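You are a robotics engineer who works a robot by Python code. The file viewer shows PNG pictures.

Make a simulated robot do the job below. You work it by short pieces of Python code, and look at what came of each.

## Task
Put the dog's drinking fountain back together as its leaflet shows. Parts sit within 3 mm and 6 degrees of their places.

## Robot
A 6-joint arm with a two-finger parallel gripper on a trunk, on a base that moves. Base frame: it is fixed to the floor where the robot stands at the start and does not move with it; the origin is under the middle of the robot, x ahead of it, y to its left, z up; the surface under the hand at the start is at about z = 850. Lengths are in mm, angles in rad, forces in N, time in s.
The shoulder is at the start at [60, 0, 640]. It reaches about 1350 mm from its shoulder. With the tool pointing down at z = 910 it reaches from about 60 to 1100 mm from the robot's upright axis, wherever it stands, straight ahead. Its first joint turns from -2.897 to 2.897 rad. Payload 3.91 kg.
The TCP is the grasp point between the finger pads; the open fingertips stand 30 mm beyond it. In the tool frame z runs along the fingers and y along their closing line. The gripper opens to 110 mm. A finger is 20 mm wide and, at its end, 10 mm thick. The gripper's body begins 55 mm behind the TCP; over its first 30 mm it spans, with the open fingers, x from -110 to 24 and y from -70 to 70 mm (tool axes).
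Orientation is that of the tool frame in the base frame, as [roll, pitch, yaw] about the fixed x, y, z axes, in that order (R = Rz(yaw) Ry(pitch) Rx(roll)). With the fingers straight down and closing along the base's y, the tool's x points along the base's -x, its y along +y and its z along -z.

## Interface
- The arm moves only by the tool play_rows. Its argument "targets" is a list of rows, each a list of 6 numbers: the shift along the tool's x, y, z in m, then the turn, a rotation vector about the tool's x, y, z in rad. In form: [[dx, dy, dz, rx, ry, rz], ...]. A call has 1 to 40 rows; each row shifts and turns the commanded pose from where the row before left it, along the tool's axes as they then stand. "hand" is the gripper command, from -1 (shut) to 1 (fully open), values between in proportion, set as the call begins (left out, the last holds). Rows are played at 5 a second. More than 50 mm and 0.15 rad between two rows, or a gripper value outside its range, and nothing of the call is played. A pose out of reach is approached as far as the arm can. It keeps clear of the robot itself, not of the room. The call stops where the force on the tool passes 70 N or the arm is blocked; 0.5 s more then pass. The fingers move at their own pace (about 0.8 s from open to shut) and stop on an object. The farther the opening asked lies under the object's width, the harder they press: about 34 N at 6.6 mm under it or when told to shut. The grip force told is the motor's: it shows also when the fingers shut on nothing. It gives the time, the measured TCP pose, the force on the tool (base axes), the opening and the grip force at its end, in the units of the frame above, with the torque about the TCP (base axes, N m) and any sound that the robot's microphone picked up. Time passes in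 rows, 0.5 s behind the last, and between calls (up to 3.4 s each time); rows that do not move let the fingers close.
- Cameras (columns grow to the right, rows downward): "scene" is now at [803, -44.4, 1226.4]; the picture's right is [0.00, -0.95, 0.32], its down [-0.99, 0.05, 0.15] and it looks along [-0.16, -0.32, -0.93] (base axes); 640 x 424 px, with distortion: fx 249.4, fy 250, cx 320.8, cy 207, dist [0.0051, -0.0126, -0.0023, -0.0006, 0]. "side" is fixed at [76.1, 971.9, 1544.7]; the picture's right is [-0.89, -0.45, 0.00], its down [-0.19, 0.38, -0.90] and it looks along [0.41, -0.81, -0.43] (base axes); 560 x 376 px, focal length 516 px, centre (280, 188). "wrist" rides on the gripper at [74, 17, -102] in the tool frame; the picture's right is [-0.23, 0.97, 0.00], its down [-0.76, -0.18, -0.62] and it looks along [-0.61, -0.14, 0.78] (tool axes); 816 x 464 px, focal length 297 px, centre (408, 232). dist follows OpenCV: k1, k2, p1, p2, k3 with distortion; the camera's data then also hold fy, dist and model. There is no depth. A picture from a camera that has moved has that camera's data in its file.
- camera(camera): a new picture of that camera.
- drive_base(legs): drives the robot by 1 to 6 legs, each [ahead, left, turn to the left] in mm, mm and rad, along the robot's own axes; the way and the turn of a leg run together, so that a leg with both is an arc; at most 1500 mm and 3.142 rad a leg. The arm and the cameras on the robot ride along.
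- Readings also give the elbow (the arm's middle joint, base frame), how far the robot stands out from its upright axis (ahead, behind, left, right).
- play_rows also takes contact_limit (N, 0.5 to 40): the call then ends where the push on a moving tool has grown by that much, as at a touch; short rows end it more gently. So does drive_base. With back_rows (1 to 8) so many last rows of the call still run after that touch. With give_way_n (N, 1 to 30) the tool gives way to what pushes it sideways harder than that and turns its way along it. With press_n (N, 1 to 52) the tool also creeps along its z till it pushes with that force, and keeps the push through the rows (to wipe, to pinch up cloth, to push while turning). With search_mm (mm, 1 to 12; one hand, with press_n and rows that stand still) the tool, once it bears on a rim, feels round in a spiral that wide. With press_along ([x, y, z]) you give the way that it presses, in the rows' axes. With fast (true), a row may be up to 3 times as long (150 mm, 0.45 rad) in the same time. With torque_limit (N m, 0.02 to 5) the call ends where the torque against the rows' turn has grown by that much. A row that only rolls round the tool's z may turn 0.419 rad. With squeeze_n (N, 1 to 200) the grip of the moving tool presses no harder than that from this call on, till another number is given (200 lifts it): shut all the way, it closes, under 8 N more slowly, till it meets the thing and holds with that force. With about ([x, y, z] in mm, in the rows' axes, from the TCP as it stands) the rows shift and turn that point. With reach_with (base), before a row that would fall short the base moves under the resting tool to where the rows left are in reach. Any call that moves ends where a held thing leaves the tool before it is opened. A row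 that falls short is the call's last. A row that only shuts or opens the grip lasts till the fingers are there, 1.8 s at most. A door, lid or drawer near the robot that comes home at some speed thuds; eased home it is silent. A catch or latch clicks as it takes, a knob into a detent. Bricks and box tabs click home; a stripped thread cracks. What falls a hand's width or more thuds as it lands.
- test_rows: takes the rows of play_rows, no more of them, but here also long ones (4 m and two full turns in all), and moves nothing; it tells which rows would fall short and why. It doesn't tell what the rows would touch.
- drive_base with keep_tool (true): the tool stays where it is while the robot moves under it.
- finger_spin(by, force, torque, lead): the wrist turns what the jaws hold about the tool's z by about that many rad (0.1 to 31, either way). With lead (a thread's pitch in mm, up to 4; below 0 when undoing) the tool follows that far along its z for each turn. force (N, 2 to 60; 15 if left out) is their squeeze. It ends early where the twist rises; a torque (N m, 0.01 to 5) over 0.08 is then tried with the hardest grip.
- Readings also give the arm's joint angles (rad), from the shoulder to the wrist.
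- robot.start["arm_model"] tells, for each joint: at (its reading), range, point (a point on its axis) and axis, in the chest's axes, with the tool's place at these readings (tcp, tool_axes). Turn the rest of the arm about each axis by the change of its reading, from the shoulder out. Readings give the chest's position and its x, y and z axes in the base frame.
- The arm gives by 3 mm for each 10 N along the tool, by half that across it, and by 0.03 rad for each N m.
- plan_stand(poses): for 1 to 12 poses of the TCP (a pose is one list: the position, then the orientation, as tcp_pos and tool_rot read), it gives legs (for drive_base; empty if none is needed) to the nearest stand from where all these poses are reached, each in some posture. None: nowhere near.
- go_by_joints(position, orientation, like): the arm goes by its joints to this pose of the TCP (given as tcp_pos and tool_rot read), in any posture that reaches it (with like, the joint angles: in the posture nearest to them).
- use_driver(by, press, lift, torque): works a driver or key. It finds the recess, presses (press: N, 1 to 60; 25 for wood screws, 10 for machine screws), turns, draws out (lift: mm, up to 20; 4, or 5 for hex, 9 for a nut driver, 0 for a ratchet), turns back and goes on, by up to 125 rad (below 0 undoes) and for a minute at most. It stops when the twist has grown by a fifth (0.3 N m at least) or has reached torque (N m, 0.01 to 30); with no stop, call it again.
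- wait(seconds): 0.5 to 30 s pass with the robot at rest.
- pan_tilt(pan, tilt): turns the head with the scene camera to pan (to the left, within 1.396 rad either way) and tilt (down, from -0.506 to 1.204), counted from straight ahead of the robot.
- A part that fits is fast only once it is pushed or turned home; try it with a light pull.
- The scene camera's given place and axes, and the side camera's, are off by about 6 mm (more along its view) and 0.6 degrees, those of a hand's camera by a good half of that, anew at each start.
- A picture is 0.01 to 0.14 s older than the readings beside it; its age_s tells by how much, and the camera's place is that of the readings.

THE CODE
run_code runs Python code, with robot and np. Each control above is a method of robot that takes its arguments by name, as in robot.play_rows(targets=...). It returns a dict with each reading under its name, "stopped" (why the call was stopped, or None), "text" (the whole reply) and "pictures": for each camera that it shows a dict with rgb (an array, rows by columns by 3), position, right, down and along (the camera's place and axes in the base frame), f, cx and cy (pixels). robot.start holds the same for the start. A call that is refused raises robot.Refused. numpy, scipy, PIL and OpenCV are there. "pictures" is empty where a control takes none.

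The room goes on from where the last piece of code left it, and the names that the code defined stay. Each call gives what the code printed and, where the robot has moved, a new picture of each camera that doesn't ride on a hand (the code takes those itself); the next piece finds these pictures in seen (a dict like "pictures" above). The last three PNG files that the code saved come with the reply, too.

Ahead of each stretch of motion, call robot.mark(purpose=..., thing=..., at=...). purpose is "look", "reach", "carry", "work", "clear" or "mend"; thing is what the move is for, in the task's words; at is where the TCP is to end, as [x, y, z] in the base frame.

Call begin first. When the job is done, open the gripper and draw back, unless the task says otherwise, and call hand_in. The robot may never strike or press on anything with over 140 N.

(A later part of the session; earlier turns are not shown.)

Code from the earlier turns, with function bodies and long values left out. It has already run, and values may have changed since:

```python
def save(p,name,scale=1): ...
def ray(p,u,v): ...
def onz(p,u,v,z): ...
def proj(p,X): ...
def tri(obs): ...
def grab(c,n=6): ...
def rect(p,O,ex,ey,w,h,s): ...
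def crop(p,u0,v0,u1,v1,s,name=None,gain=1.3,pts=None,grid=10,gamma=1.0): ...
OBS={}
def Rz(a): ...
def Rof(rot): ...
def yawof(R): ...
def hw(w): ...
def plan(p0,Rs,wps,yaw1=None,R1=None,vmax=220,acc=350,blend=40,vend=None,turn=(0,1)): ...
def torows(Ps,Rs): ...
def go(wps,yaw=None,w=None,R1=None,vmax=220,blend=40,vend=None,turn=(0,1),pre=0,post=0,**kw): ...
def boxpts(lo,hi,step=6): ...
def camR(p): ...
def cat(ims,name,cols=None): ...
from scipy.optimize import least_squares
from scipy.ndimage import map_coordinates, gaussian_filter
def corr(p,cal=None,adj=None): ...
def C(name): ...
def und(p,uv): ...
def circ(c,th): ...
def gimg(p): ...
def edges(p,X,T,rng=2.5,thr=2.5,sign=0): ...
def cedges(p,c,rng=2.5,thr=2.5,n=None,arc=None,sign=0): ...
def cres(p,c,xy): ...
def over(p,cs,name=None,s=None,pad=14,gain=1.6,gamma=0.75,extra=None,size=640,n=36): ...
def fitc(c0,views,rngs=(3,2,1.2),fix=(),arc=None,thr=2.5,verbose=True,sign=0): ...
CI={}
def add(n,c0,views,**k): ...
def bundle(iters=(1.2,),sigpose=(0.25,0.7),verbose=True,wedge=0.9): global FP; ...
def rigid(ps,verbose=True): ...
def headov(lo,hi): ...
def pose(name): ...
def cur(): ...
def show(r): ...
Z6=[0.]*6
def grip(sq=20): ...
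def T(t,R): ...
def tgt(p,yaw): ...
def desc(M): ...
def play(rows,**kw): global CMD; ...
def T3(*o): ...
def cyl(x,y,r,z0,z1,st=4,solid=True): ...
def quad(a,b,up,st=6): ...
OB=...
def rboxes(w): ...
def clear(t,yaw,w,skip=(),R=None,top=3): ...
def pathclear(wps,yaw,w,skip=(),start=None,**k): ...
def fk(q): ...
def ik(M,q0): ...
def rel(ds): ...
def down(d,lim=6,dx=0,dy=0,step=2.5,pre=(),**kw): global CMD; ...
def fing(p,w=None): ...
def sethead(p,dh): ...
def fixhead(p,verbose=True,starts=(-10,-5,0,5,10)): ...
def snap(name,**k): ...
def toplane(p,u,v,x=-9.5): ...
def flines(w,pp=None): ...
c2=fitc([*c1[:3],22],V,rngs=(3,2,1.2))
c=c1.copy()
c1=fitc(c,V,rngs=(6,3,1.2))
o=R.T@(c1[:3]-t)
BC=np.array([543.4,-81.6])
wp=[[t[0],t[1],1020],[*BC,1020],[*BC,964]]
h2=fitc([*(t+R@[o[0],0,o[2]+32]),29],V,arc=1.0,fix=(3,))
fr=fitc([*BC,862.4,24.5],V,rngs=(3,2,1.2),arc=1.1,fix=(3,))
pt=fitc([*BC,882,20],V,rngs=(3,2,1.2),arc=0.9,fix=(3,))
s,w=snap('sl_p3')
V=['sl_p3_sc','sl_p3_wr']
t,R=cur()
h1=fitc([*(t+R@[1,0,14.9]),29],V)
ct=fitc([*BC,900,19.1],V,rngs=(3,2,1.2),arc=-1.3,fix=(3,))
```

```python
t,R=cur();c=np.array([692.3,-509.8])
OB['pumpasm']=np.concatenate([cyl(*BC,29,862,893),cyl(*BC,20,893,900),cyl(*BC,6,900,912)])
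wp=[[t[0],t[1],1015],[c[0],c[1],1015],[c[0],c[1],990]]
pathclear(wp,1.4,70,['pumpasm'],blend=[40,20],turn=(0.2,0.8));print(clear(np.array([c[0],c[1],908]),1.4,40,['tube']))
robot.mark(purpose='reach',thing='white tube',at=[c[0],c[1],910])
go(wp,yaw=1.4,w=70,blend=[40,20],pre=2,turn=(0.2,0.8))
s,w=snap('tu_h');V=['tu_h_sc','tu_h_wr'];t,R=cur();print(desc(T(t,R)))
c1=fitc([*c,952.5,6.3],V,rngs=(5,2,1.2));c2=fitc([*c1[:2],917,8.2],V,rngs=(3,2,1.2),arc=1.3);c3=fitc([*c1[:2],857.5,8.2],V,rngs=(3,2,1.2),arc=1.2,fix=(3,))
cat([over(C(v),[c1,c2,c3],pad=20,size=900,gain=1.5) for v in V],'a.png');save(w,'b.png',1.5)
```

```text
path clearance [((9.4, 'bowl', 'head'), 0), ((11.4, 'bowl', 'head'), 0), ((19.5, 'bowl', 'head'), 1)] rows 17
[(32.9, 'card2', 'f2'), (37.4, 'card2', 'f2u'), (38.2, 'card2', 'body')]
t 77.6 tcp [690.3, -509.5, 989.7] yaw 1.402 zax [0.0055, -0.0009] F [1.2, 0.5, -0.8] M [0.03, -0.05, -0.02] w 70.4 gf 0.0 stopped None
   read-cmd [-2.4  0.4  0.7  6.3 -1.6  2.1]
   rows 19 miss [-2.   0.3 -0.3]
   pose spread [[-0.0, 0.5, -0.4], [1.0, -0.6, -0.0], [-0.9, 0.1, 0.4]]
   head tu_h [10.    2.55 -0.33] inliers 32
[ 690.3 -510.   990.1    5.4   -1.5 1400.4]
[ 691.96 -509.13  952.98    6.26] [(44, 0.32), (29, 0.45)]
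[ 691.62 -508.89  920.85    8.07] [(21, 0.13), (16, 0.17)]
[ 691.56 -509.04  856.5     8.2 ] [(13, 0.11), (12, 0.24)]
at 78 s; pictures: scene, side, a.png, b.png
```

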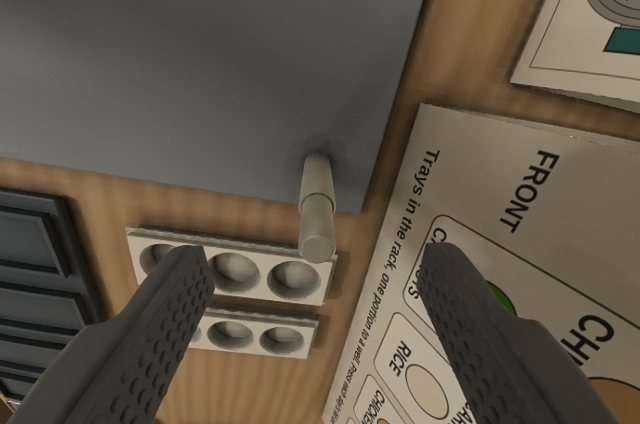

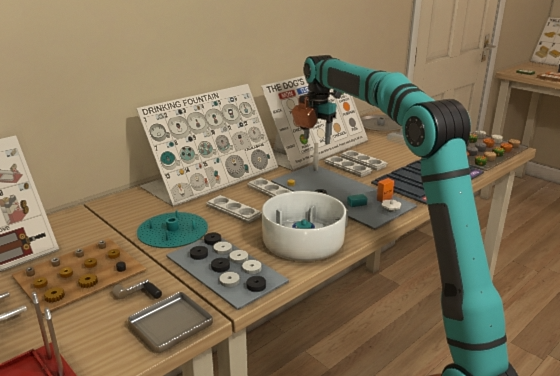

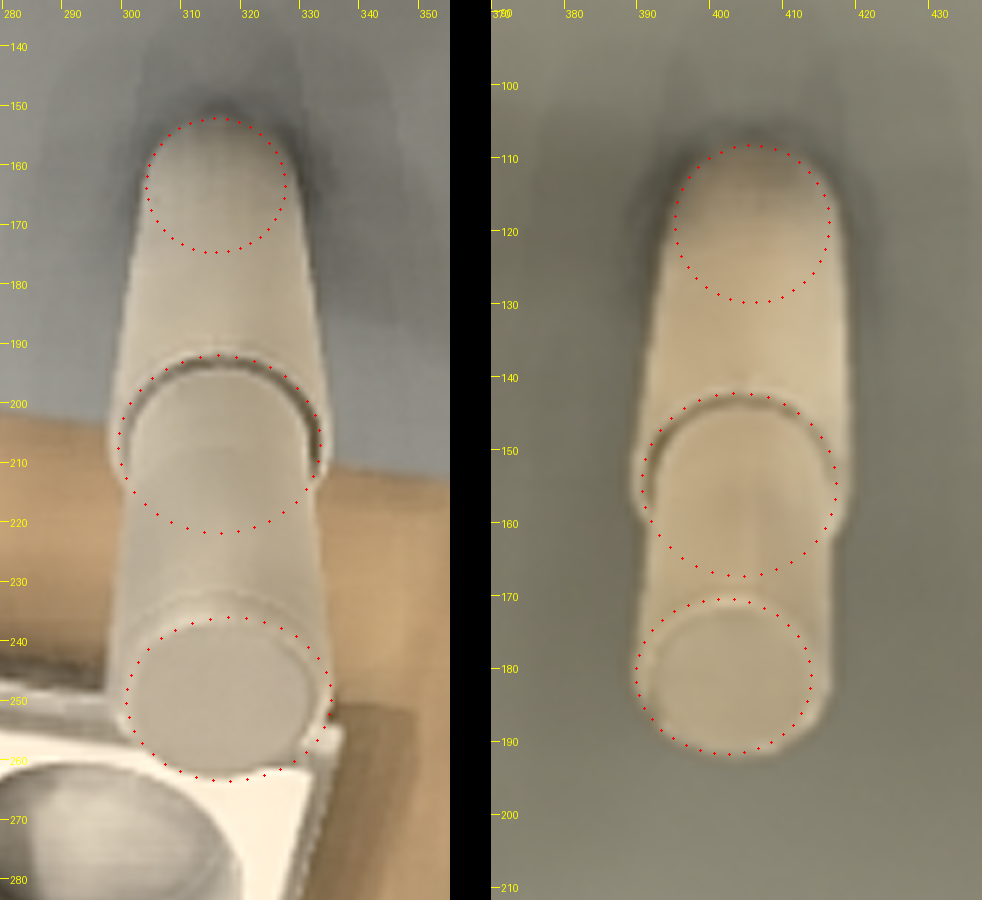

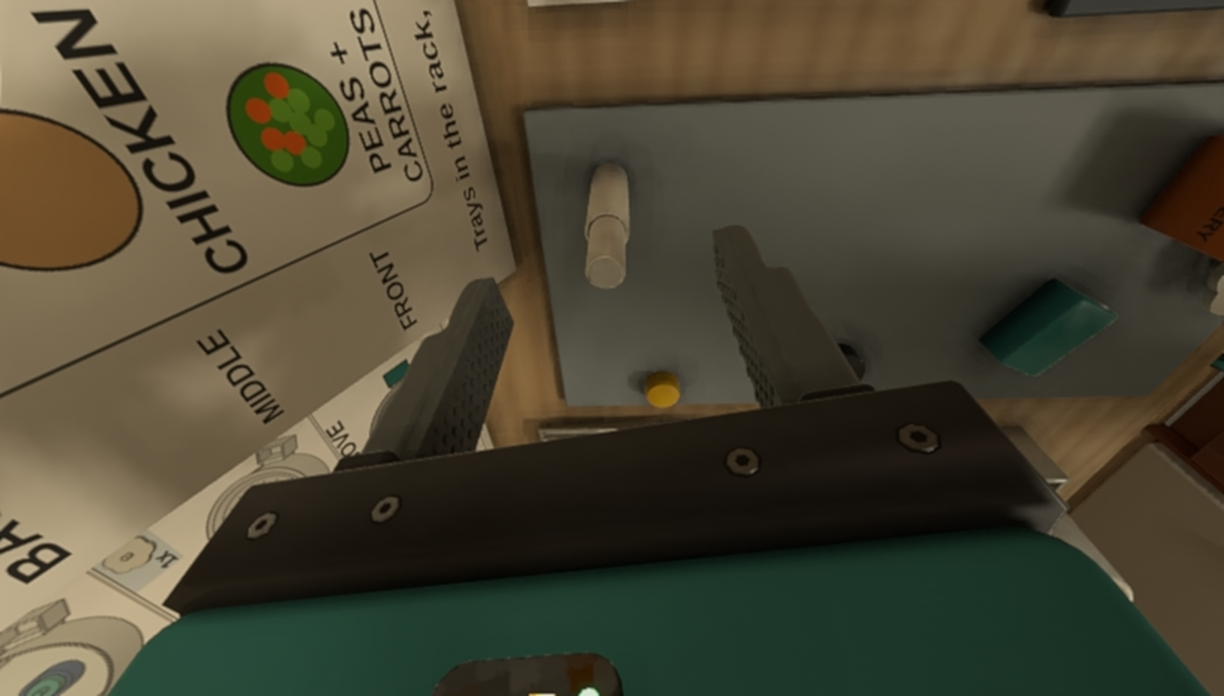

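```python
c=np.array([691.6,-509.0])
go([[c[0]-0.4,c[1],960],[c[0]-0.4,c[1],910.5]],w=38,vmax=110,vend=(40,8))
s,w=snap('tu_g0');V=['tu_g0_sc','tu_g0_wr'];t,R=cur();print(desc(T(t,R)))
c3=fitc([*c,857.5,8.6],V,rngs=(5,2,1.2),arc=1.2,fix=(3,));print(R.T@(c3[:3]-t))
cat([over(C(v),[c3,[*c3[:2],921,9],[*c3[:2],890,9]],pad=50,size=800,gain=1.6) for v in V],'a.png')
```

```text
t 79.4 tcp [692.9, -509.3, 909.9] yaw 1.400 zax [-0.0071, 0.0033] F [0.0, -0.3, -0.5] M [-0.02, 0.01, -0.03] w 38.3 gf 0.1 stopped None
   read-cmd [-0.2 -0.6  0.5 -0.9  1.2  0.1]
   rows 6 miss [ 1.7 -0.3 -0.6]
   pose spread [[-0.1, -0.2, 0.1], [0.1, 0.2, 0.4], [0.0, 0.0, -0.5]]
   head tu_g0 [12.14  4.52 -0.49] inliers 30
[ 693.  -509.1  909.8   -6.3    3.3 1399.7]
[ 692.13 -509.46  857.97    8.6 ] [(18, 0.16), (18, 0.19)]
[ 0.59  0.49 51.84]
at 79 s; pictures: scene, side, a.png
```

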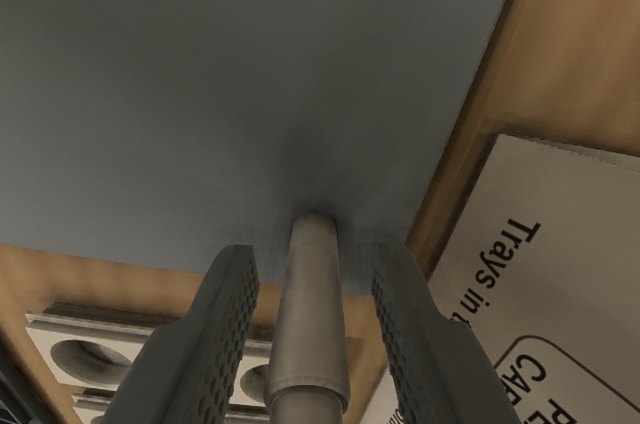

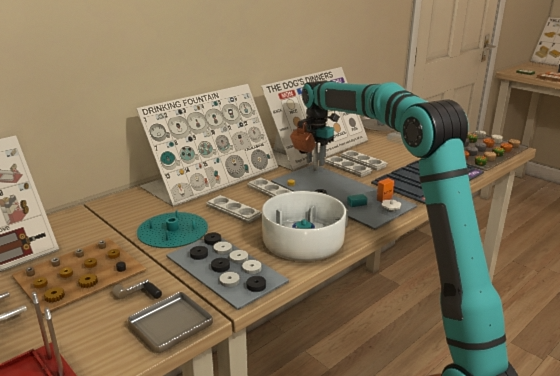

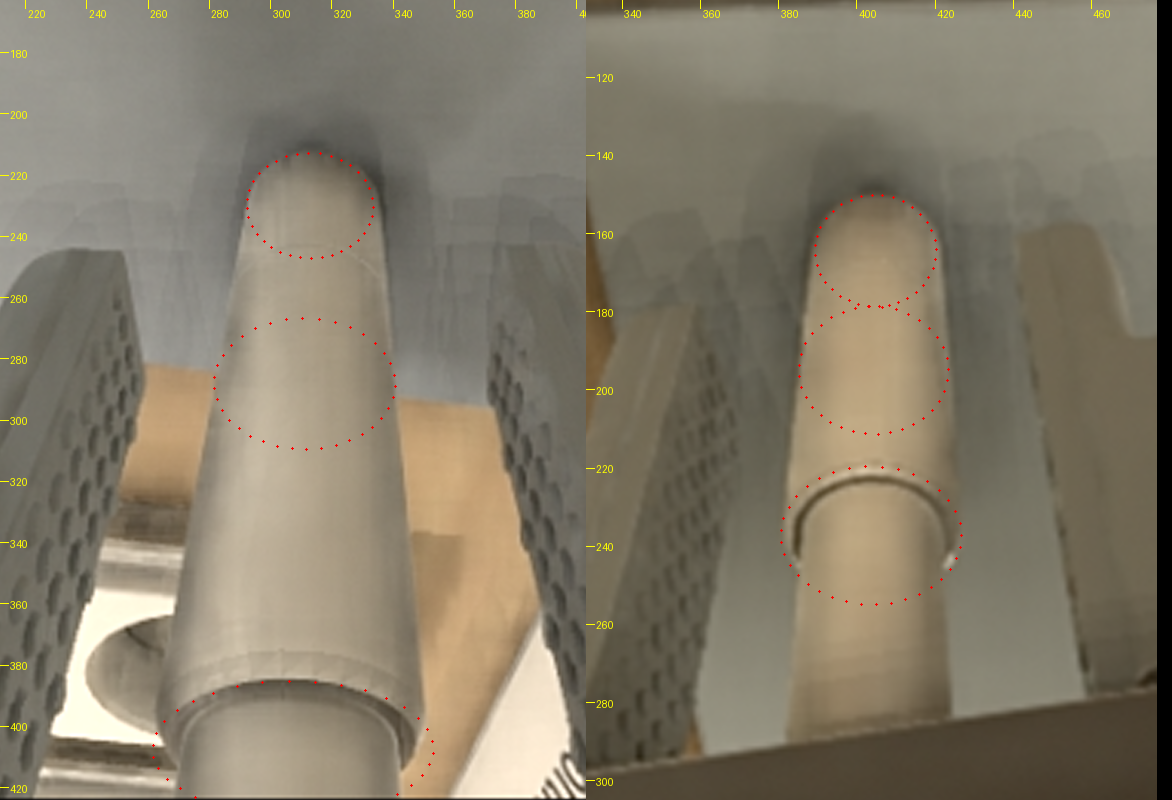

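```python
grip(20)
OB.pop('tube')
t,R=cur()
robot.mark(purpose='carry',thing='white tube',at=[*BC,974])
wp=[[t[0],t[1],1025],[BC[0],BC[1]+0.3,1025],[BC[0],BC[1]+0.3,974]]
pathclear(wp,1.6,18,blend=[60,35],turn=(0.2,0.85),vend=(40,12))
go(wp,yaw=1.6,blend=[60,35],turn=(0.2,0.85),vend=(40,12))
s,w=snap('tu_p');V=['tu_p_sc','tu_p_wr'];t,R=cur();print(desc(T(t,R)))
h2=fitc([*(t+R@[0.6,0,52]),8.8],V,arc=1.2,fix=(3,));print(R.T@(h2[:3]-t))
ct=fitc([*BC,900,19.1],V,rngs=(3,2,1.2),arc=1.9);so_=fitc([*BC,892.6,29],V,rngs=(3,2,1.2),arc=1.9)
print('needed',ct[:2]-h2[:2])
cat([over(C(v),[ct,so_,h2,[*ct[:2],912,5]],pad=30,size=800,gain=1.5) for v in V],'b.png')
```

```text
t 80.6 tcp [692.6, -509.1, 910.2] yaw 1.401 zax [-0.0006, 0.0062] F [-0.5, 0.1, 0.5] M [0.02, 0.0, -0.01] w 17.1 gf 20.3 stopped None
    mean force: [-0.31, -0.24, -0.08]
   read-cmd [-0.5 -0.4  0.8  5.6  4.1  1.1]
path clearance [((32.1, 'pumpasm', 'f2'), 17), ((34.9, 'pumpasm', 'f2'), 17), ((37.7, 'pumpasm', 'f1'), 16)] rows 18
t 85.1 tcp [545.1, -80.5, 973.8] yaw 1.600 zax [-0.0003, -0.002] F [-0.2, -0.5, -0.7] M [0.01, -0.02, 0.03] w 17.1 gf 21.0 stopped None
   read-cmd [0.4 0.  1.5 5.4 2.  0.7]
   rows 18 miss [ 1.7  0.8 -0.2]
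   pose spread [[0.6, -0.8, 0.1], [0.4, -0.4, -0.3], [-0.9, 1.2, 0.2]]
   head tu_p [12.62  4.41 -0.28] inliers 28
[ 544.5  -79.7  973.7   -2.3   -4.  1598.2]
[544.78 -80.6  920.18   8.8 ] [(23, 0.1), (18, 0.18)]
[ 0.69 -0.35 53.49]
[543.22 -81.35 902.15  19.77] [(38, 0.39), (36, 0.3)]
[543.39 -82.06 894.    29.13] [(35, 0.23), (36, 0.33)]
needed [-1.56 -0.75]
at 85 s; pictures: scene, side, b.png
```

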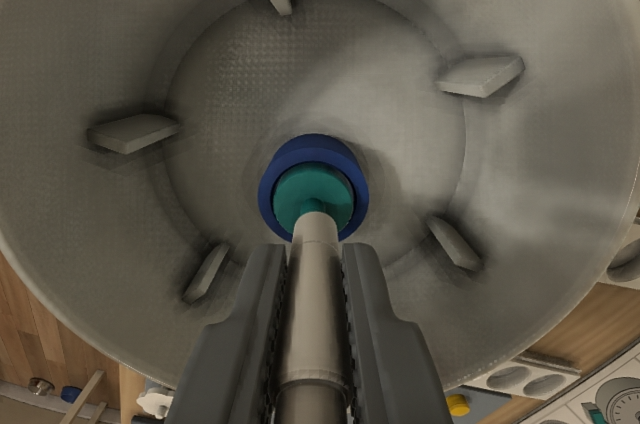

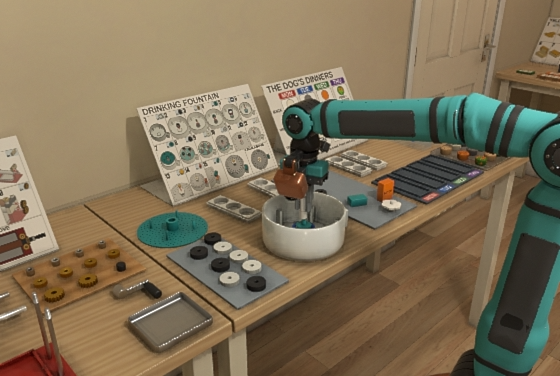

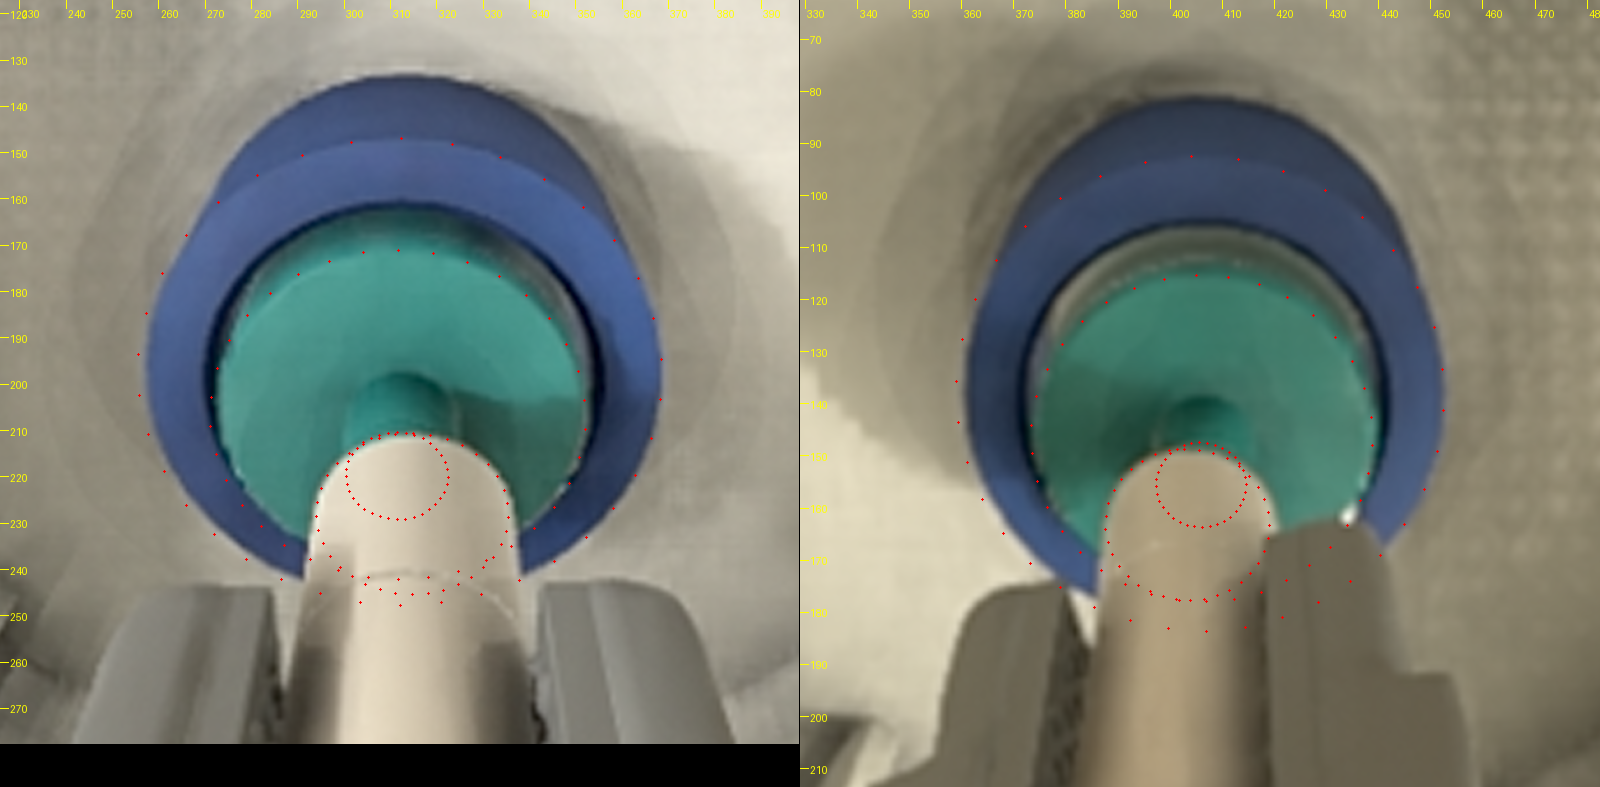

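```python
def each(c,V,**k):
    return np.array([fitc(c,[v],fix=(2,3),verbose=False,**k)[:2] for v in V])
def stereo(c,V,**k):
    """fit with a free sideways shift of the head camera: sideways place from the wrist camera alone"""
    c=fitc(c,V,verbose=False,**k);e=each(c,V,arc=k.get('arc'),rngs=(2,1.2));return c,e
a,ea=stereo([*BC,900.3,19.2],V,arc=1.9,fix=(3,));b,eb=stereo([*BC,900.3,6],V,arc=1.2,fix=(3,));h,eh=stereo(h2,V,arc=1.2,fix=(3,))
print(a,b,h);print('cover',ea-eh,'spout',eb-eh,sep='\n')
```

```text
[543.28 -81.3  900.33  19.2 ] [543.25 -81.34 901.05   6.  ] [544.78 -80.6  920.18   8.8 ]
cover
[[-1.53 -0.7 ]
 [-1.65 -0.65]]
spout
[[-1.39 -0.8 ]
 [-1.35 -0.7 ]]
at 85 s; pictures: none, as the robot has not moved
```

```python
play(rel([[-0.8,-0.4,-1.5],[-0.65,-0.3,-1.5],[0,0,-1.5]]))
s,w=snap('tu_p2');V=['tu_p2_sc','tu_p2_wr'];t,R=cur();print(desc(T(t,R)))
a,ea=stereo([*BC,900.3,19.2],V,arc=1.7,fix=(3,));b,eb=stereo([*BC,901,6],V,arc=1.2,fix=(3,));h,eh=stereo([*(t+R@[0.7,-0.35,53.5]),8.8],V,arc=1.2,fix=(3,))
print(a,b,h);print('cover',ea-eh,'spout',eb-eh,sep='\n')
d=((ea-eh).mean(0)+(eb-eh).mean(0))/2;print(d)
if np.linalg.norm(d)<1.2:
    down(21,8,dx=d[0]*0.8,dy=d[1]*0.8,step=2)
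    s,w=snap('tu_p3');V=['tu_p3_sc','tu_p3_wr'];t,R=cur();print(desc(T(t,R)))
    a,ea=stereo([*BC,900.3,19.2],V,arc=1.5,fix=(3,));h,eh=stereo([*(t+R@[0.7,-0.35,53.5]),8.8],V,arc=1.2,fix=(3,));print(a,h)
cat([over(C(v),[a,h],pad=30,size=800,gain=1.5) for v in V],'b.png')
```

```text
t 86.1 tcp [544.1, -80.7, 968.1] yaw 1.600 zax [-0.0003, -0.002] F [-0.6, -0.2, 0.2] M [0.01, -0.01, -0.01] w 17.1 gf 20.9 stopped None
   read-cmd [0.8 0.5 0.3 5.4 2.  0.7]
   pose spread [[0.9, 0.9, -0.1], [0.4, -0.2, 0.1], [-1.3, -0.7, 0.0]]
   head tu_p2 [13.26  4.49 -0.12] inliers 29
[ 543.2  -81.6  968.2   -1.6   -4.4 1598.6]
[543.47 -81.82 899.83  19.2 ] [543.67 -80.6  902.94   6.  ] [543.51 -82.59 914.71   8.8 ]
cover
[[-0.17  0.71]
 [-0.21  0.92]]
spout
[[0.01 1.93]
 [0.34 2.01]]
[-0.01  1.39]
at 86 s; pictures: scene, side, b.png
```

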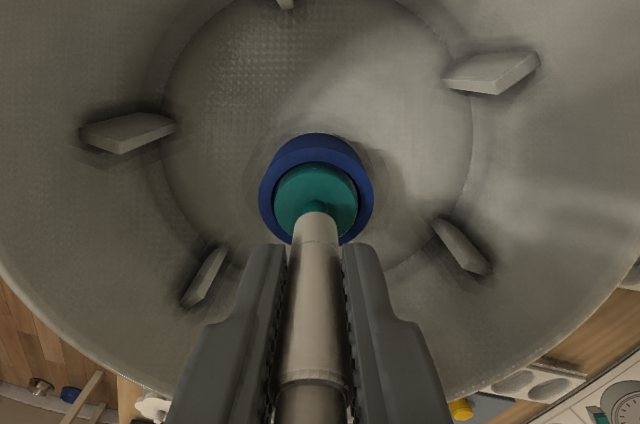

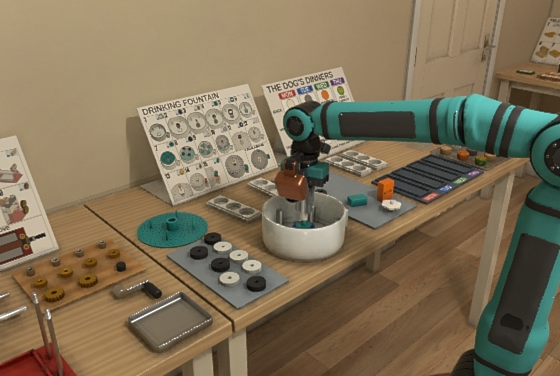

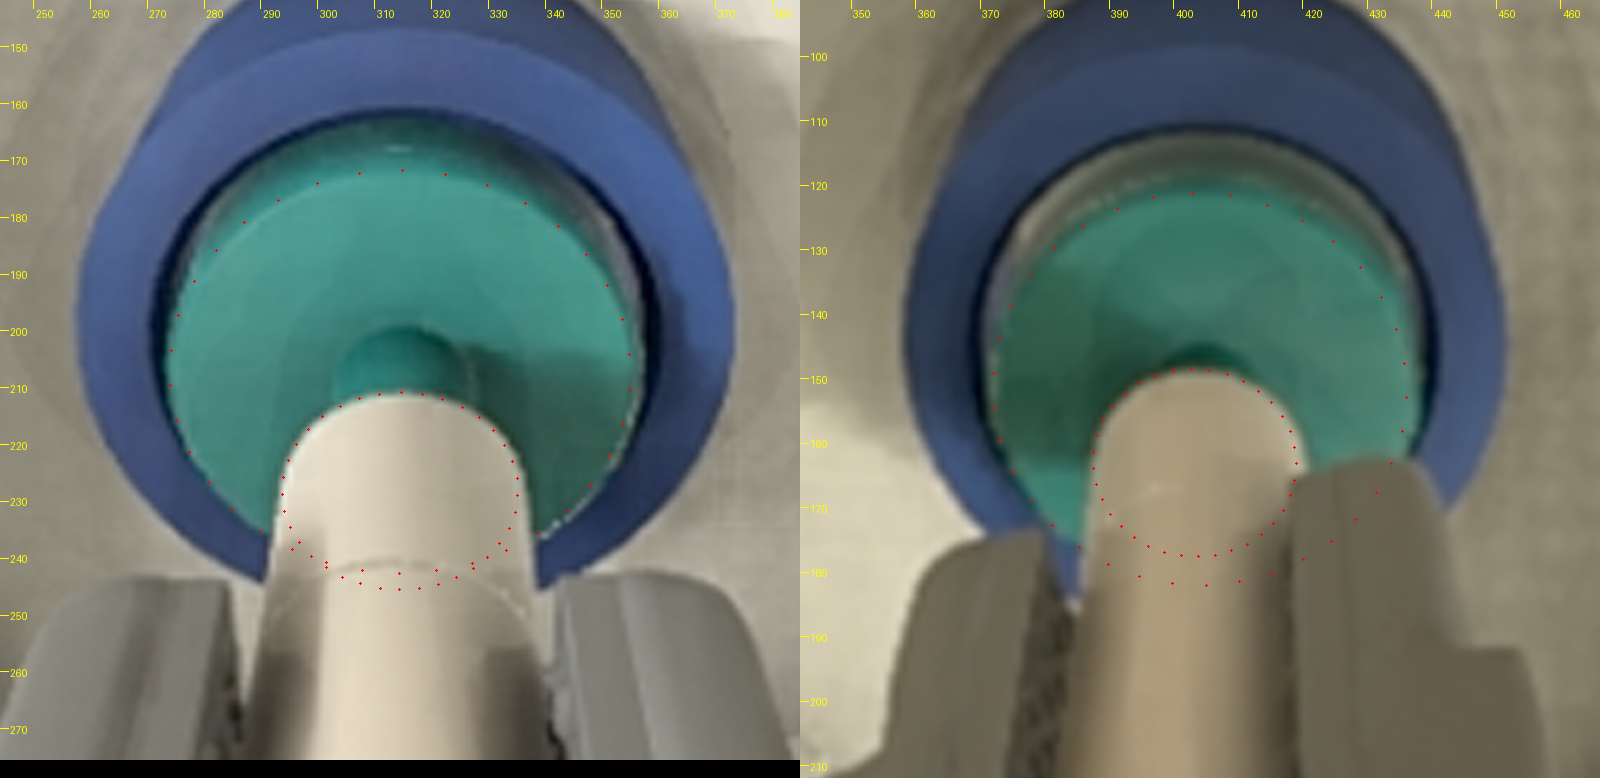

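```python
robot.mark(purpose='carry',thing='white tube',at=[543.1,-81,953.5])
down(20,8,dx=-0.15,dy=0.6,step=1.7)
s,w=snap('tu_p3');V=['tu_p3_sc','tu_p3_wr'];t,R=cur();print(desc(T(t,R)))
a,ea=stereo([*BC,900.3,19.2],V,arc=1.5,fix=(3,));h,eh=stereo([*(t+R@[0.7,-0.35,53.5]),8.8],V,arc=1.2,fix=(3,));print(a,h)
cat([over(C(v),[a,h],pad=30,size=800,gain=1.5) for v in V],'b.png')
```

```text
t 89.0 tcp [542.9, -81.4, 953.2] yaw 1.600 zax [0.0016, 0.0] F [0.7, -0.5, 0.5] M [0.05, -0.02, -0.02] w 17.1 gf 20.1 stopped stopped in row 12: the force on the tool changed by as much as was asked; the commanded pose now lies on the row's line, as far along as the tool got
    heard: snap, pop
    stopped in row 12: the force on the tool changed by as much as was asked; the commanded pose now lies on the row's line, as far along as the tool got
   read-cmd [-0.1 -0.8  5.4  7.3  4.   0.7]
   pose spread [[0.2, -0.6, -0.2], [0.5, -0.1, -0.1], [-0.7, 0.8, 0.3]]
   head tu_p3 [13.42  4.13 -0.07] inliers 34
[ 542.7  -80.8  953.4   -1.1   -2.9 1598.3]
[543.07 -81.66 899.61  19.2 ] [543.16 -81.44 900.19   8.8 ]
at 89 s; pictures: scene, side, b.png
```

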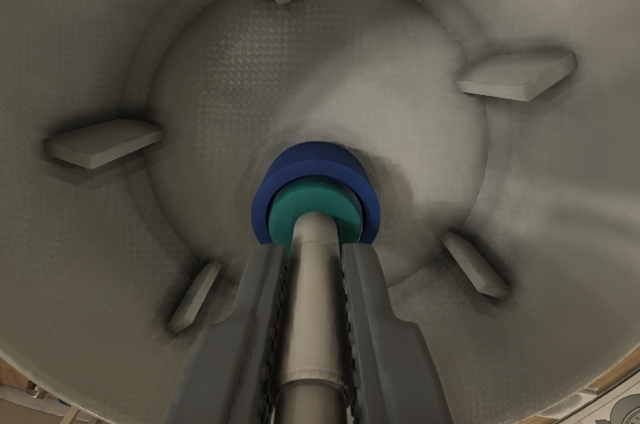

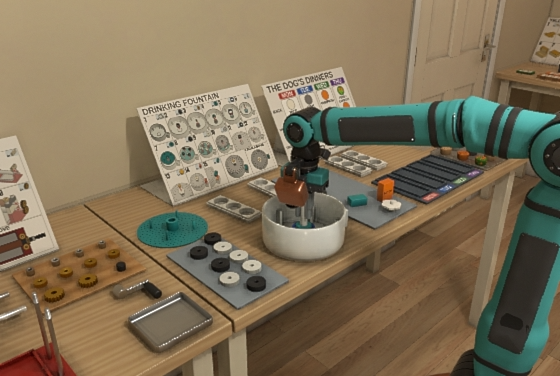

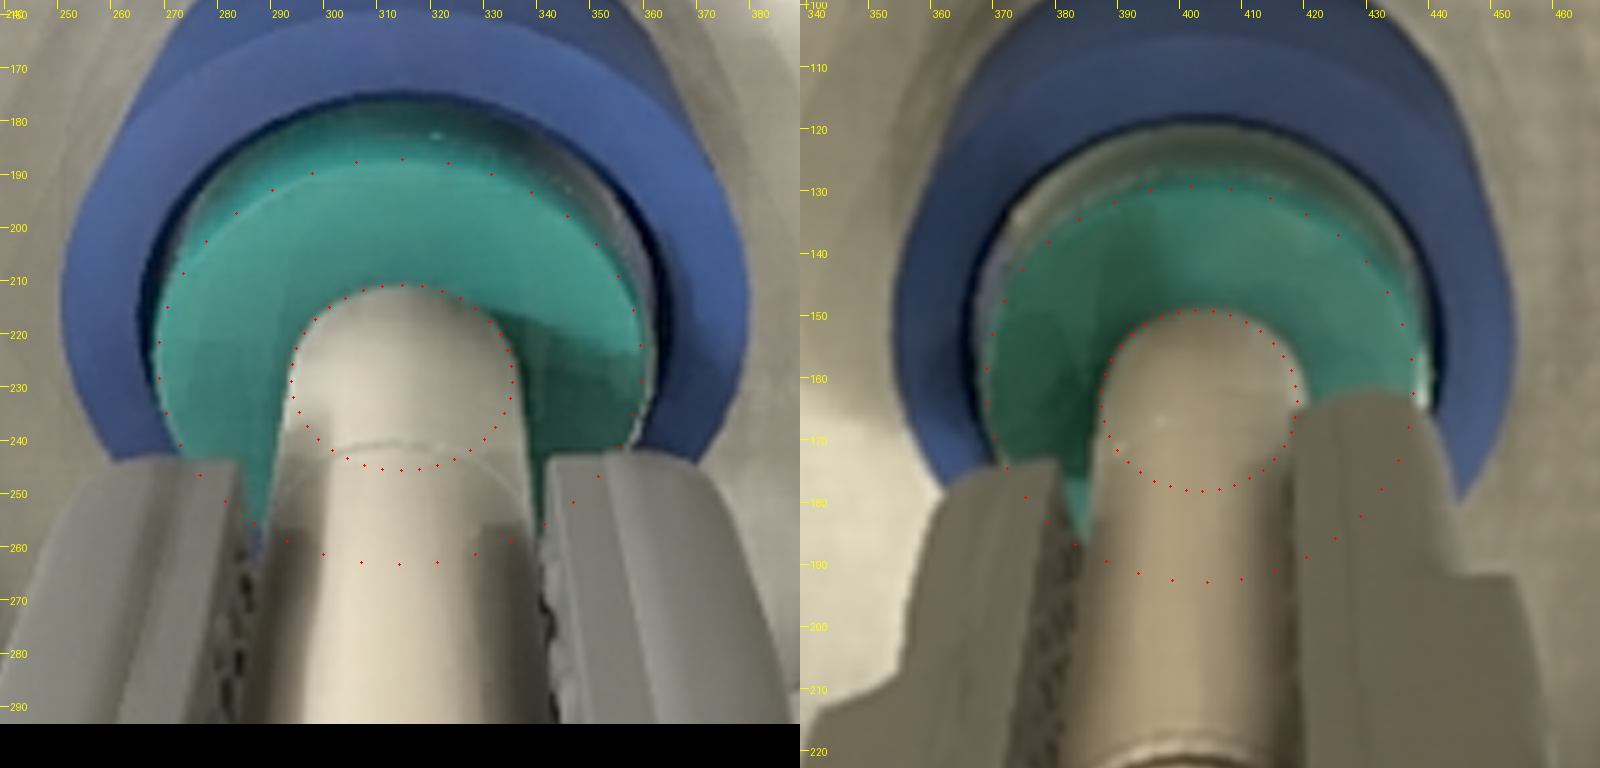

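```python
robot.mark(purpose='work',thing='white tube',at=[542.7,-80.8,953])
r=play([Z6]*4,press_n=8)
print(r['text'])
```

```text
t 89.9 tcp [542.8, -81.3, 953.1] yaw 1.598 zax [0.0006, 0.0] F [-0.5, -1.2, 8.1] M [0.1, -0.03, -0.01] w 17.1 gf 20.5 stopped None
    mean force: [0.46, -0.8, 5.81]
   read-cmd [-0.2 -0.7  0.4  6.3  4.  -1.3]
time: 89.9
tcp_pos: [542.8, -81.3, 953.1]
tool_rot: [-3.141, 0.0, -1.544]
ft_force: [-0.5, -1.2, 8.1]
mean force: [0.46, -0.8, 5.81]
moment: [0.1, -0.03, -0.01]
gripper_width: 17.1
gripper_force: 20.5
joint angles: [0.166, -0.173, 0.0, 1.96, 0.0, 1.353, -1.765]
elbow: [2.7, 11.9, 1231.5]
joints allow a turn about the tool's z of: [4.712, -1.222]
robot x, y, heading: [-1.4, 3.7, -0.0]
stands out: [600.0, 305.0, 305.0, 305.0]
chest position: [60.4, -0.8, 640.0]
chest axes: [[1.0, 0.0, -0.0018], [0.0, 1.0, 0.0002], [0.0018, -0.0002, 1.0]]
head pan, tilt: [-0.002, 0.497]
at 90 s; pictures: scene, side
```

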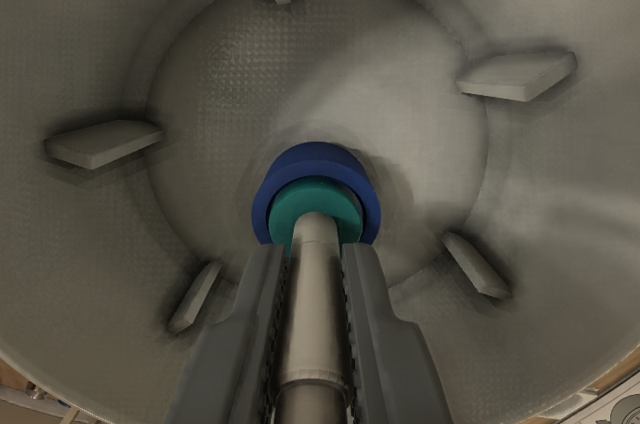

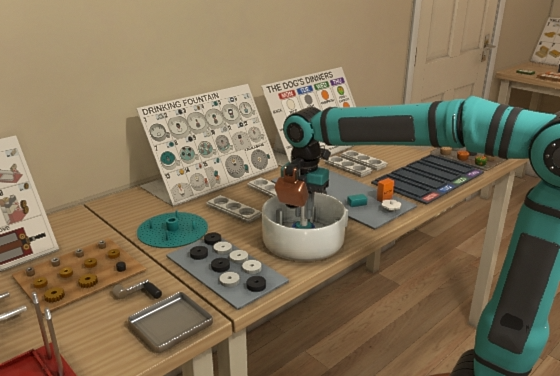

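```python
r=play([Z6]*4,press_n=16)
s,w=snap('tu_p4');V=['tu_p4_sc','tu_p4_wr'];t,R=cur();print(desc(T(t,R)))
a,ea=stereo([*BC,900.3,19.2],V,arc=1.5,fix=(3,));h,eh=stereo([*(t+R@[0.7,-0.35,53.3]),8.8],V,arc=1.2,fix=(3,));sv,_=stereo([*BC,892.6,29],V,arc=1.3,fix=(3,));print(a,h,sv)
```

```text
t 90.9 tcp [542.8, -81.4, 953.1] yaw 1.598 zax [0.0006, 0.0] F [0.2, 0.0, 15.5] M [0.13, 0.01, -0.04] w 17.1 gf 20.2 stopped None
    mean force: [0.07, -0.12, 13.98]
   read-cmd [-0.2 -0.8  0.4  6.3  4.  -1.3]
   pose spread [[0.4, -0.3, 0.0], [0.7, 0.1, 0.0], [-1.1, 0.2, -0.1]]
   head tu_p4 [13.5   4.15 -0.11] inliers 33
[ 542.4  -81.1  953.1   -0.1   -0.8 1597.7]
[542.78 -81.89 899.41  19.2 ] [542.88 -81.7  899.87   8.8 ] [543.28 -82.75 892.73  29.  ]
at 91 s; pictures: scene, side
```

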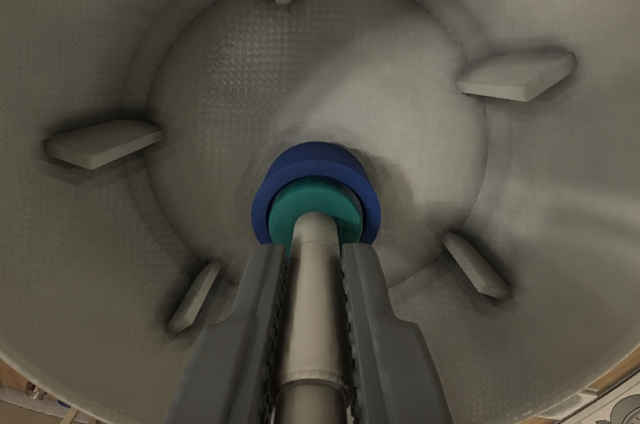

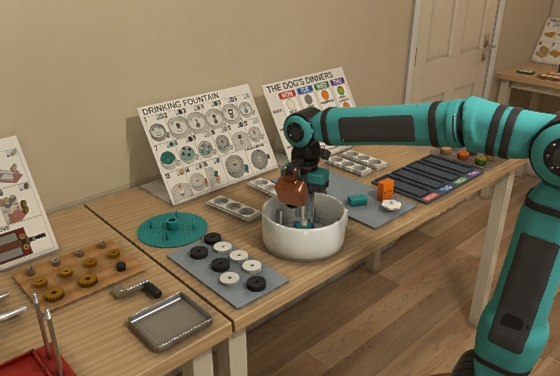

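```python
robot.mark(purpose='work',thing='white tube',at=[542.7,-80.8,954])
r=play(rel([[0,0,2],[0,0,1.3],[0,0,0.7]])+[Z6]*3)
for i in range(5):
    fz=r['mean force'][2]
    if fz<-1.3 or r['tcp_pos'][2]>955.2 or 'heard' in r['text']: break
    r=play(rel([[0,0,max(0.4,min(1.0,(fz+1.8)*0.3))]])+[Z6]*3)
s,w=snap('tu_p5');V=['tu_p5_sc','tu_p5_wr'];t,R=cur();print(desc(T(t,R)))
a,ea=stereo([*BC,900.3,19.2],V,arc=1.5,fix=(3,));h,eh=stereo([*(t+R@[0.7,-0.35,53.3]),8.8],V,arc=1.2,fix=(3,));sv,_=stereo([*BC,892.6,29],V,arc=1.3,fix=(3,));print(a,h,sv)
```

```text
t 92.2 tcp [542.9, -81.4, 953.1] yaw 1.598 zax [0.0006, 0.0] F [-0.3, 0.9, 4.5] M [0.07, -0.03, 0.01] w 17.1 gf 20.8 stopped None
    mean force: [-0.1, 0.56, 5.89]
   read-cmd [-0.2 -0.8 -3.6  6.3  4.  -1.3]
t 93.1 tcp [542.9, -81.3, 953.1] yaw 1.598 zax [0.0006, -0.002] F [0.0, 0.5, 3.4] M [0.07, -0.01, 0.0] w 17.1 gf 20.7 stopped None
    mean force: [0.03, 0.42, 3.14]
   read-cmd [-0.2 -0.7 -4.6  6.3  2.  -1.3]
t 94.0 tcp [542.8, -81.4, 953.2] yaw 1.598 zax [-0.0005, -0.002] F [0.2, 0.7, 0.3] M [0.05, 0.01, -0.02] w 17.1 gf 20.5 stopped None
    mean force: [0.42, 0.19, 0.81]
   read-cmd [-0.3 -0.8 -5.5  5.2  2.  -1.3]
t 94.9 tcp [542.8, -81.5, 953.2] yaw 1.598 zax [-0.0005, -0.002] F [0.6, 0.3, 0.8] M [0.02, -0.01, -0.01] w 17.1 gf 20.9 stopped None
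    mean force: [-0.08, 0.74, 0.29]
   read-cmd [-0.3 -0.9 -6.3  5.2  2.  -1.3]
t 95.8 tcp [543.2, -82.7, 954.7] yaw 1.600 zax [-0.0025, -0.0031] F [-0.5, -0.8, -0.4] M [-0.01, 0.03, -0.02] w 17.1 gf 21.2 stopped None
    mean force: [-0.01, -0.31, -0.5]
   read-cmd [ 0.1 -2.1 -5.4  3.2  0.9  0.7]
t 96.7 tcp [543.6, -80.6, 954.5] yaw 1.600 zax [-0.0025, -0.0031] F [-0.3, 0.2, -0.1] M [0.02, -0.03, -0.04] w 17.1 gf 20.3 stopped None
    mean force: [-0.42, 0.05, -0.65]
   read-cmd [ 0.5 -0.1 -6.   3.2  0.9  0.7]
   pose spread [[0.8, -0.5, -0.4], [0.2, -0.4, 0.1], [-1.0, 0.9, 0.3]]
   head tu_p5 [12.83  4.1  -0.28] inliers 25
[ 542.8  -80.1  954.9   -2.7   -4.5 1598.5]
[542.95 -81.35 900.31  19.2 ] [543.01 -80.83 901.69   8.8 ] [543.51 -82.02 893.16  29.  ]
at 97 s; pictures: scene, side
```

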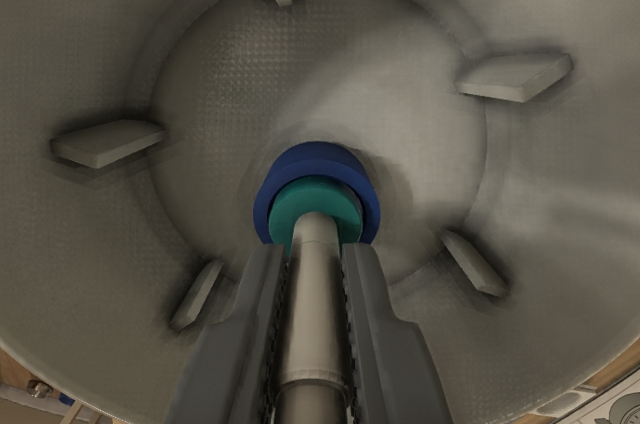

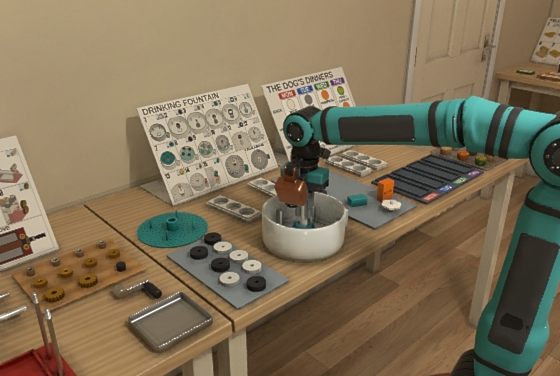

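```python
robot.mark(purpose='mend',thing='white tube',at=[542.7,-81,953])
play(rel([[0,-0.2,2.5],[0,-0.2,2.5]]),hand=-1,squeeze_n=11)
r=play([Z6]*6,press_n=6)
print(r['text'])
```

```text
t 97.5 tcp [542.6, -81.0, 960.9] yaw 1.600 zax [-0.0025, -0.0031] F [0.5, 0.3, 0.1] M [0.0, -0.01, 0.02] w 17.1 gf 11.0 stopped None
   read-cmd [-0.5  0.  -4.6  3.2  0.9  0.7]
t 98.9 tcp [543.3, -81.1, 953.0] yaw 1.600 zax [0.0006, 0.0] F [-0.2, 0.4, 5.5] M [0.12, 0.02, -0.01] w 17.1 gf 11.6 stopped None
    mean force: [0.08, -0.24, 2.0]
   read-cmd [  0.2  -0.1 -12.5   6.3   4.    0.7]
time: 98.9
tcp_pos: [543.3, -81.1, 953.0]
tool_rot: [-3.141, 0.0, -1.542]
ft_force: [-0.2, 0.4, 5.5]
mean force: [0.08, -0.24, 2.0]
moment: [0.12, 0.02, -0.01]
gripper_width: 17.1
gripper_force: 11.6
joint angles: [0.168, -0.173, 0.0, 1.96, 0.0, 1.353, -1.766]
elbow: [5.2, 8.7, 1232.6]
joints allow a turn about the tool's z of: [4.712, -1.222]
robot x, y, heading: [-1.4, 3.7, -0.0]
stands out: [600.0, 305.0, 305.0, 305.0]
chest position: [60.5, -0.8, 640.0]
chest axes: [[1.0, 0.0, -0.0018], [0.0, 1.0, 0.0002], [0.0018, -0.0002, 1.0]]
head pan, tilt: [-0.002, 0.497]
at 99 s; pictures: scene, side
```

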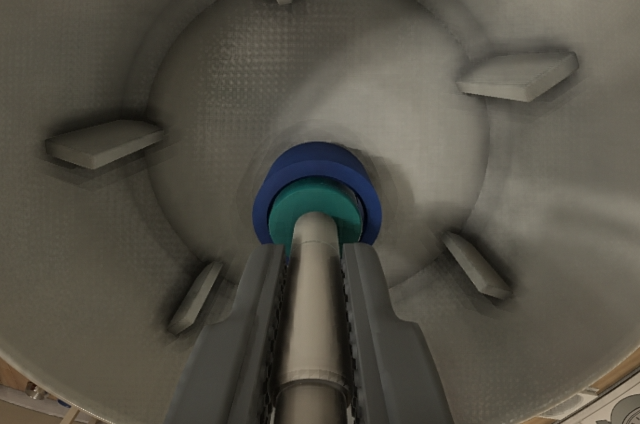

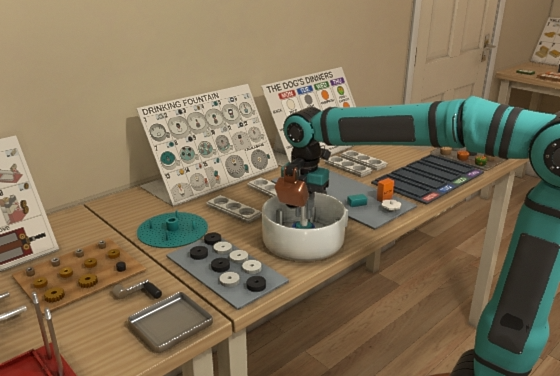

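```python
for pn,sq in((11,11),(16,18),(22,24)):
    r=play([Z6]*3,press_n=pn,hand=-1,squeeze_n=sq)
    if 'heard' in r['text']: break
s,w=snap('tu_p6');V=['tu_p6_sc','tu_p6_wr'];t,R=cur();print(desc(T(t,R)))
a,ea=stereo([*BC,900.3,19.2],V,arc=1.5,fix=(3,));h,eh=stereo([*(t+R@[0.7,-0.35,53.3]),8.8],V,arc=1.2,fix=(3,));sv,_=stereo([*BC,892.6,29],V,arc=1.3,fix=(3,));print(a,h,sv,R.T@(h[:3]-t))
```

```text
t 99.7 tcp [543.3, -81.2, 952.9] yaw 1.600 zax [0.0006, 0.0] F [0.5, 0.0, 10.2] M [0.08, 0.01, 0.0] w 17.1 gf 10.6 stopped None
    mean force: [0.2, 0.34, 8.89]
   read-cmd [  0.2  -0.2 -12.6   6.3   4.    0.7]
t 100.5 tcp [543.3, -81.3, 952.7] yaw 1.600 zax [0.0006, 0.0] F [-0.2, -0.3, 15.6] M [0.03, 0.02, 0.01] w 17.1 gf 16.2 stopped None
    mean force: [-0.03, 0.0, 13.83]
   read-cmd [  0.2  -0.3 -12.8   6.3   4.    0.7]
t 101.3 tcp [543.2, -81.3, 952.7] yaw 1.600 zax [0.0026, 0.0001] F [-0.6, -0.2, 21.2] M [0.04, 0.05, -0.01] w 17.1 gf 19.8 stopped None
    mean force: [-0.64, 0.01, 19.08]
   read-cmd [  0.1  -0.3 -12.8   8.3   4.1   0.7]
   pose spread [[0.5, -0.3, 0.0], [0.0, -0.2, 0.3], [-0.5, 0.5, -0.3]]
   head tu_p6 [13.56  4.28 -0.11] inliers 32
[ 542.7  -81.   952.7    1.7   -1.3 1599.5]
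[543.23 -81.8  898.85  19.2 ] [543.27 -81.47 899.59   8.8 ] [544.07 -82.37 892.71  29.  ] [ 0.45 -0.45 53.09]
at 101 s; pictures: scene, side
```

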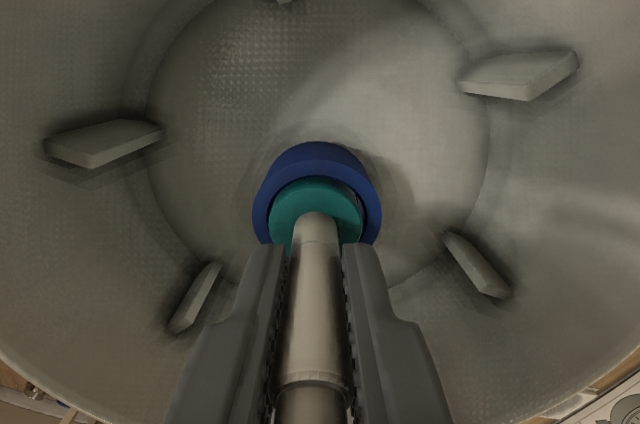

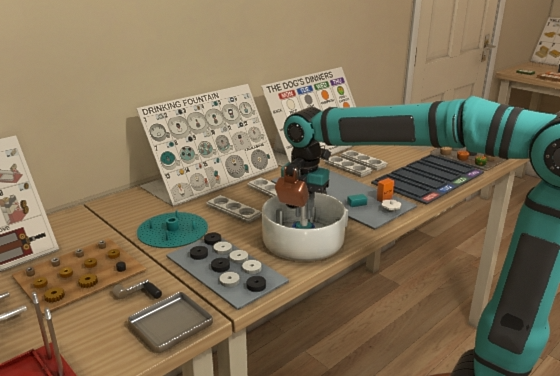

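```python
ims=[]
for k in('tu_p3','tu_p4','tu_p5','tu_p6'):
    ims.append(crop(OBS[k+'_sc'],245,130,385,250,5.5,None,1.7,None,10,0.8))
cat(ims,'a.png',2)
def shift(a,b,box):
    u0,v0,u1,v1=box;A=OBS[a]['f32'].mean(2);B=OBS[b]['f32'].mean(2)
    A=gaussian_filter(A,0.8);B=gaussian_filter(B,0.8);vs,us=np.mgrid[v0:v1,u0:u1];Aa=A[v0:v1,u0:u1].ravel()
    f=lambda x:map_coordinates(B,[vs+x[1],us+x[0]],order=3).ravel()*x[2]+x[3]-Aa
    return least_squares(f,[0,0,1,0],diff_step=None,x_scale=[1,1,.1,5]).x[:2]
for nm,box in dict(tube_sc=(290,205,340,235),cover_sc=(285,181,345,200),sleeve_sc=(270,136,360,165),rib_sc=(40,115,170,175),rib2_sc=(455,45,580,110),finger_sc=(245,238,285,262)).items():
    print(nm,[shift('tu_p3_sc',k+'_sc',box) for k in('tu_p4','tu_p5','tu_p6')])
for nm,box in dict(tube_wr=(385,143,420,160),cover_wr=(382,123,425,139),sleeve_wr=(372,86,436,108)).items():
    print(nm,[shift('tu_p3_wr',k+'_wr',box) for k in('tu_p4','tu_p5','tu_p6')])
```

```text
tube_sc [array([ 0., -0.]), array([ 0.  , -0.03]), array([0., 0.])]
cover_sc [array([0.05, 0.07]), array([ 0.03, -0.46]), array([0.06, 0.03])]
sleeve_sc [array([0.06, 0.48]), array([0.64, 0.06]), array([0.39, 0.09])]
rib_sc [array([0.04, 0.44]), array([ 4.6 , -0.23]), array([-0.  , -0.01])]
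rib2_sc [array([-0.07,  0.37]), array([-1.37,  0.86]), array([0.79, 0.  ])]
finger_sc [array([-0.  ,  0.02]), array([ 0.01, -0.05]), array([ 0.  , -0.02])]
tube_wr [array([0.02, 0.01]), array([0., 0.]), array([0.04, 0.32])]
cover_wr [array([-0.01, -0.08]), array([-0.01, -0.01]), array([-0.02,  0.63])]
sleeve_wr [array([-0.01, -0.12]), array([-0.09, -1.  ]), array([-0.39,  0.34])]
at 101 s; pictures: a.png
```

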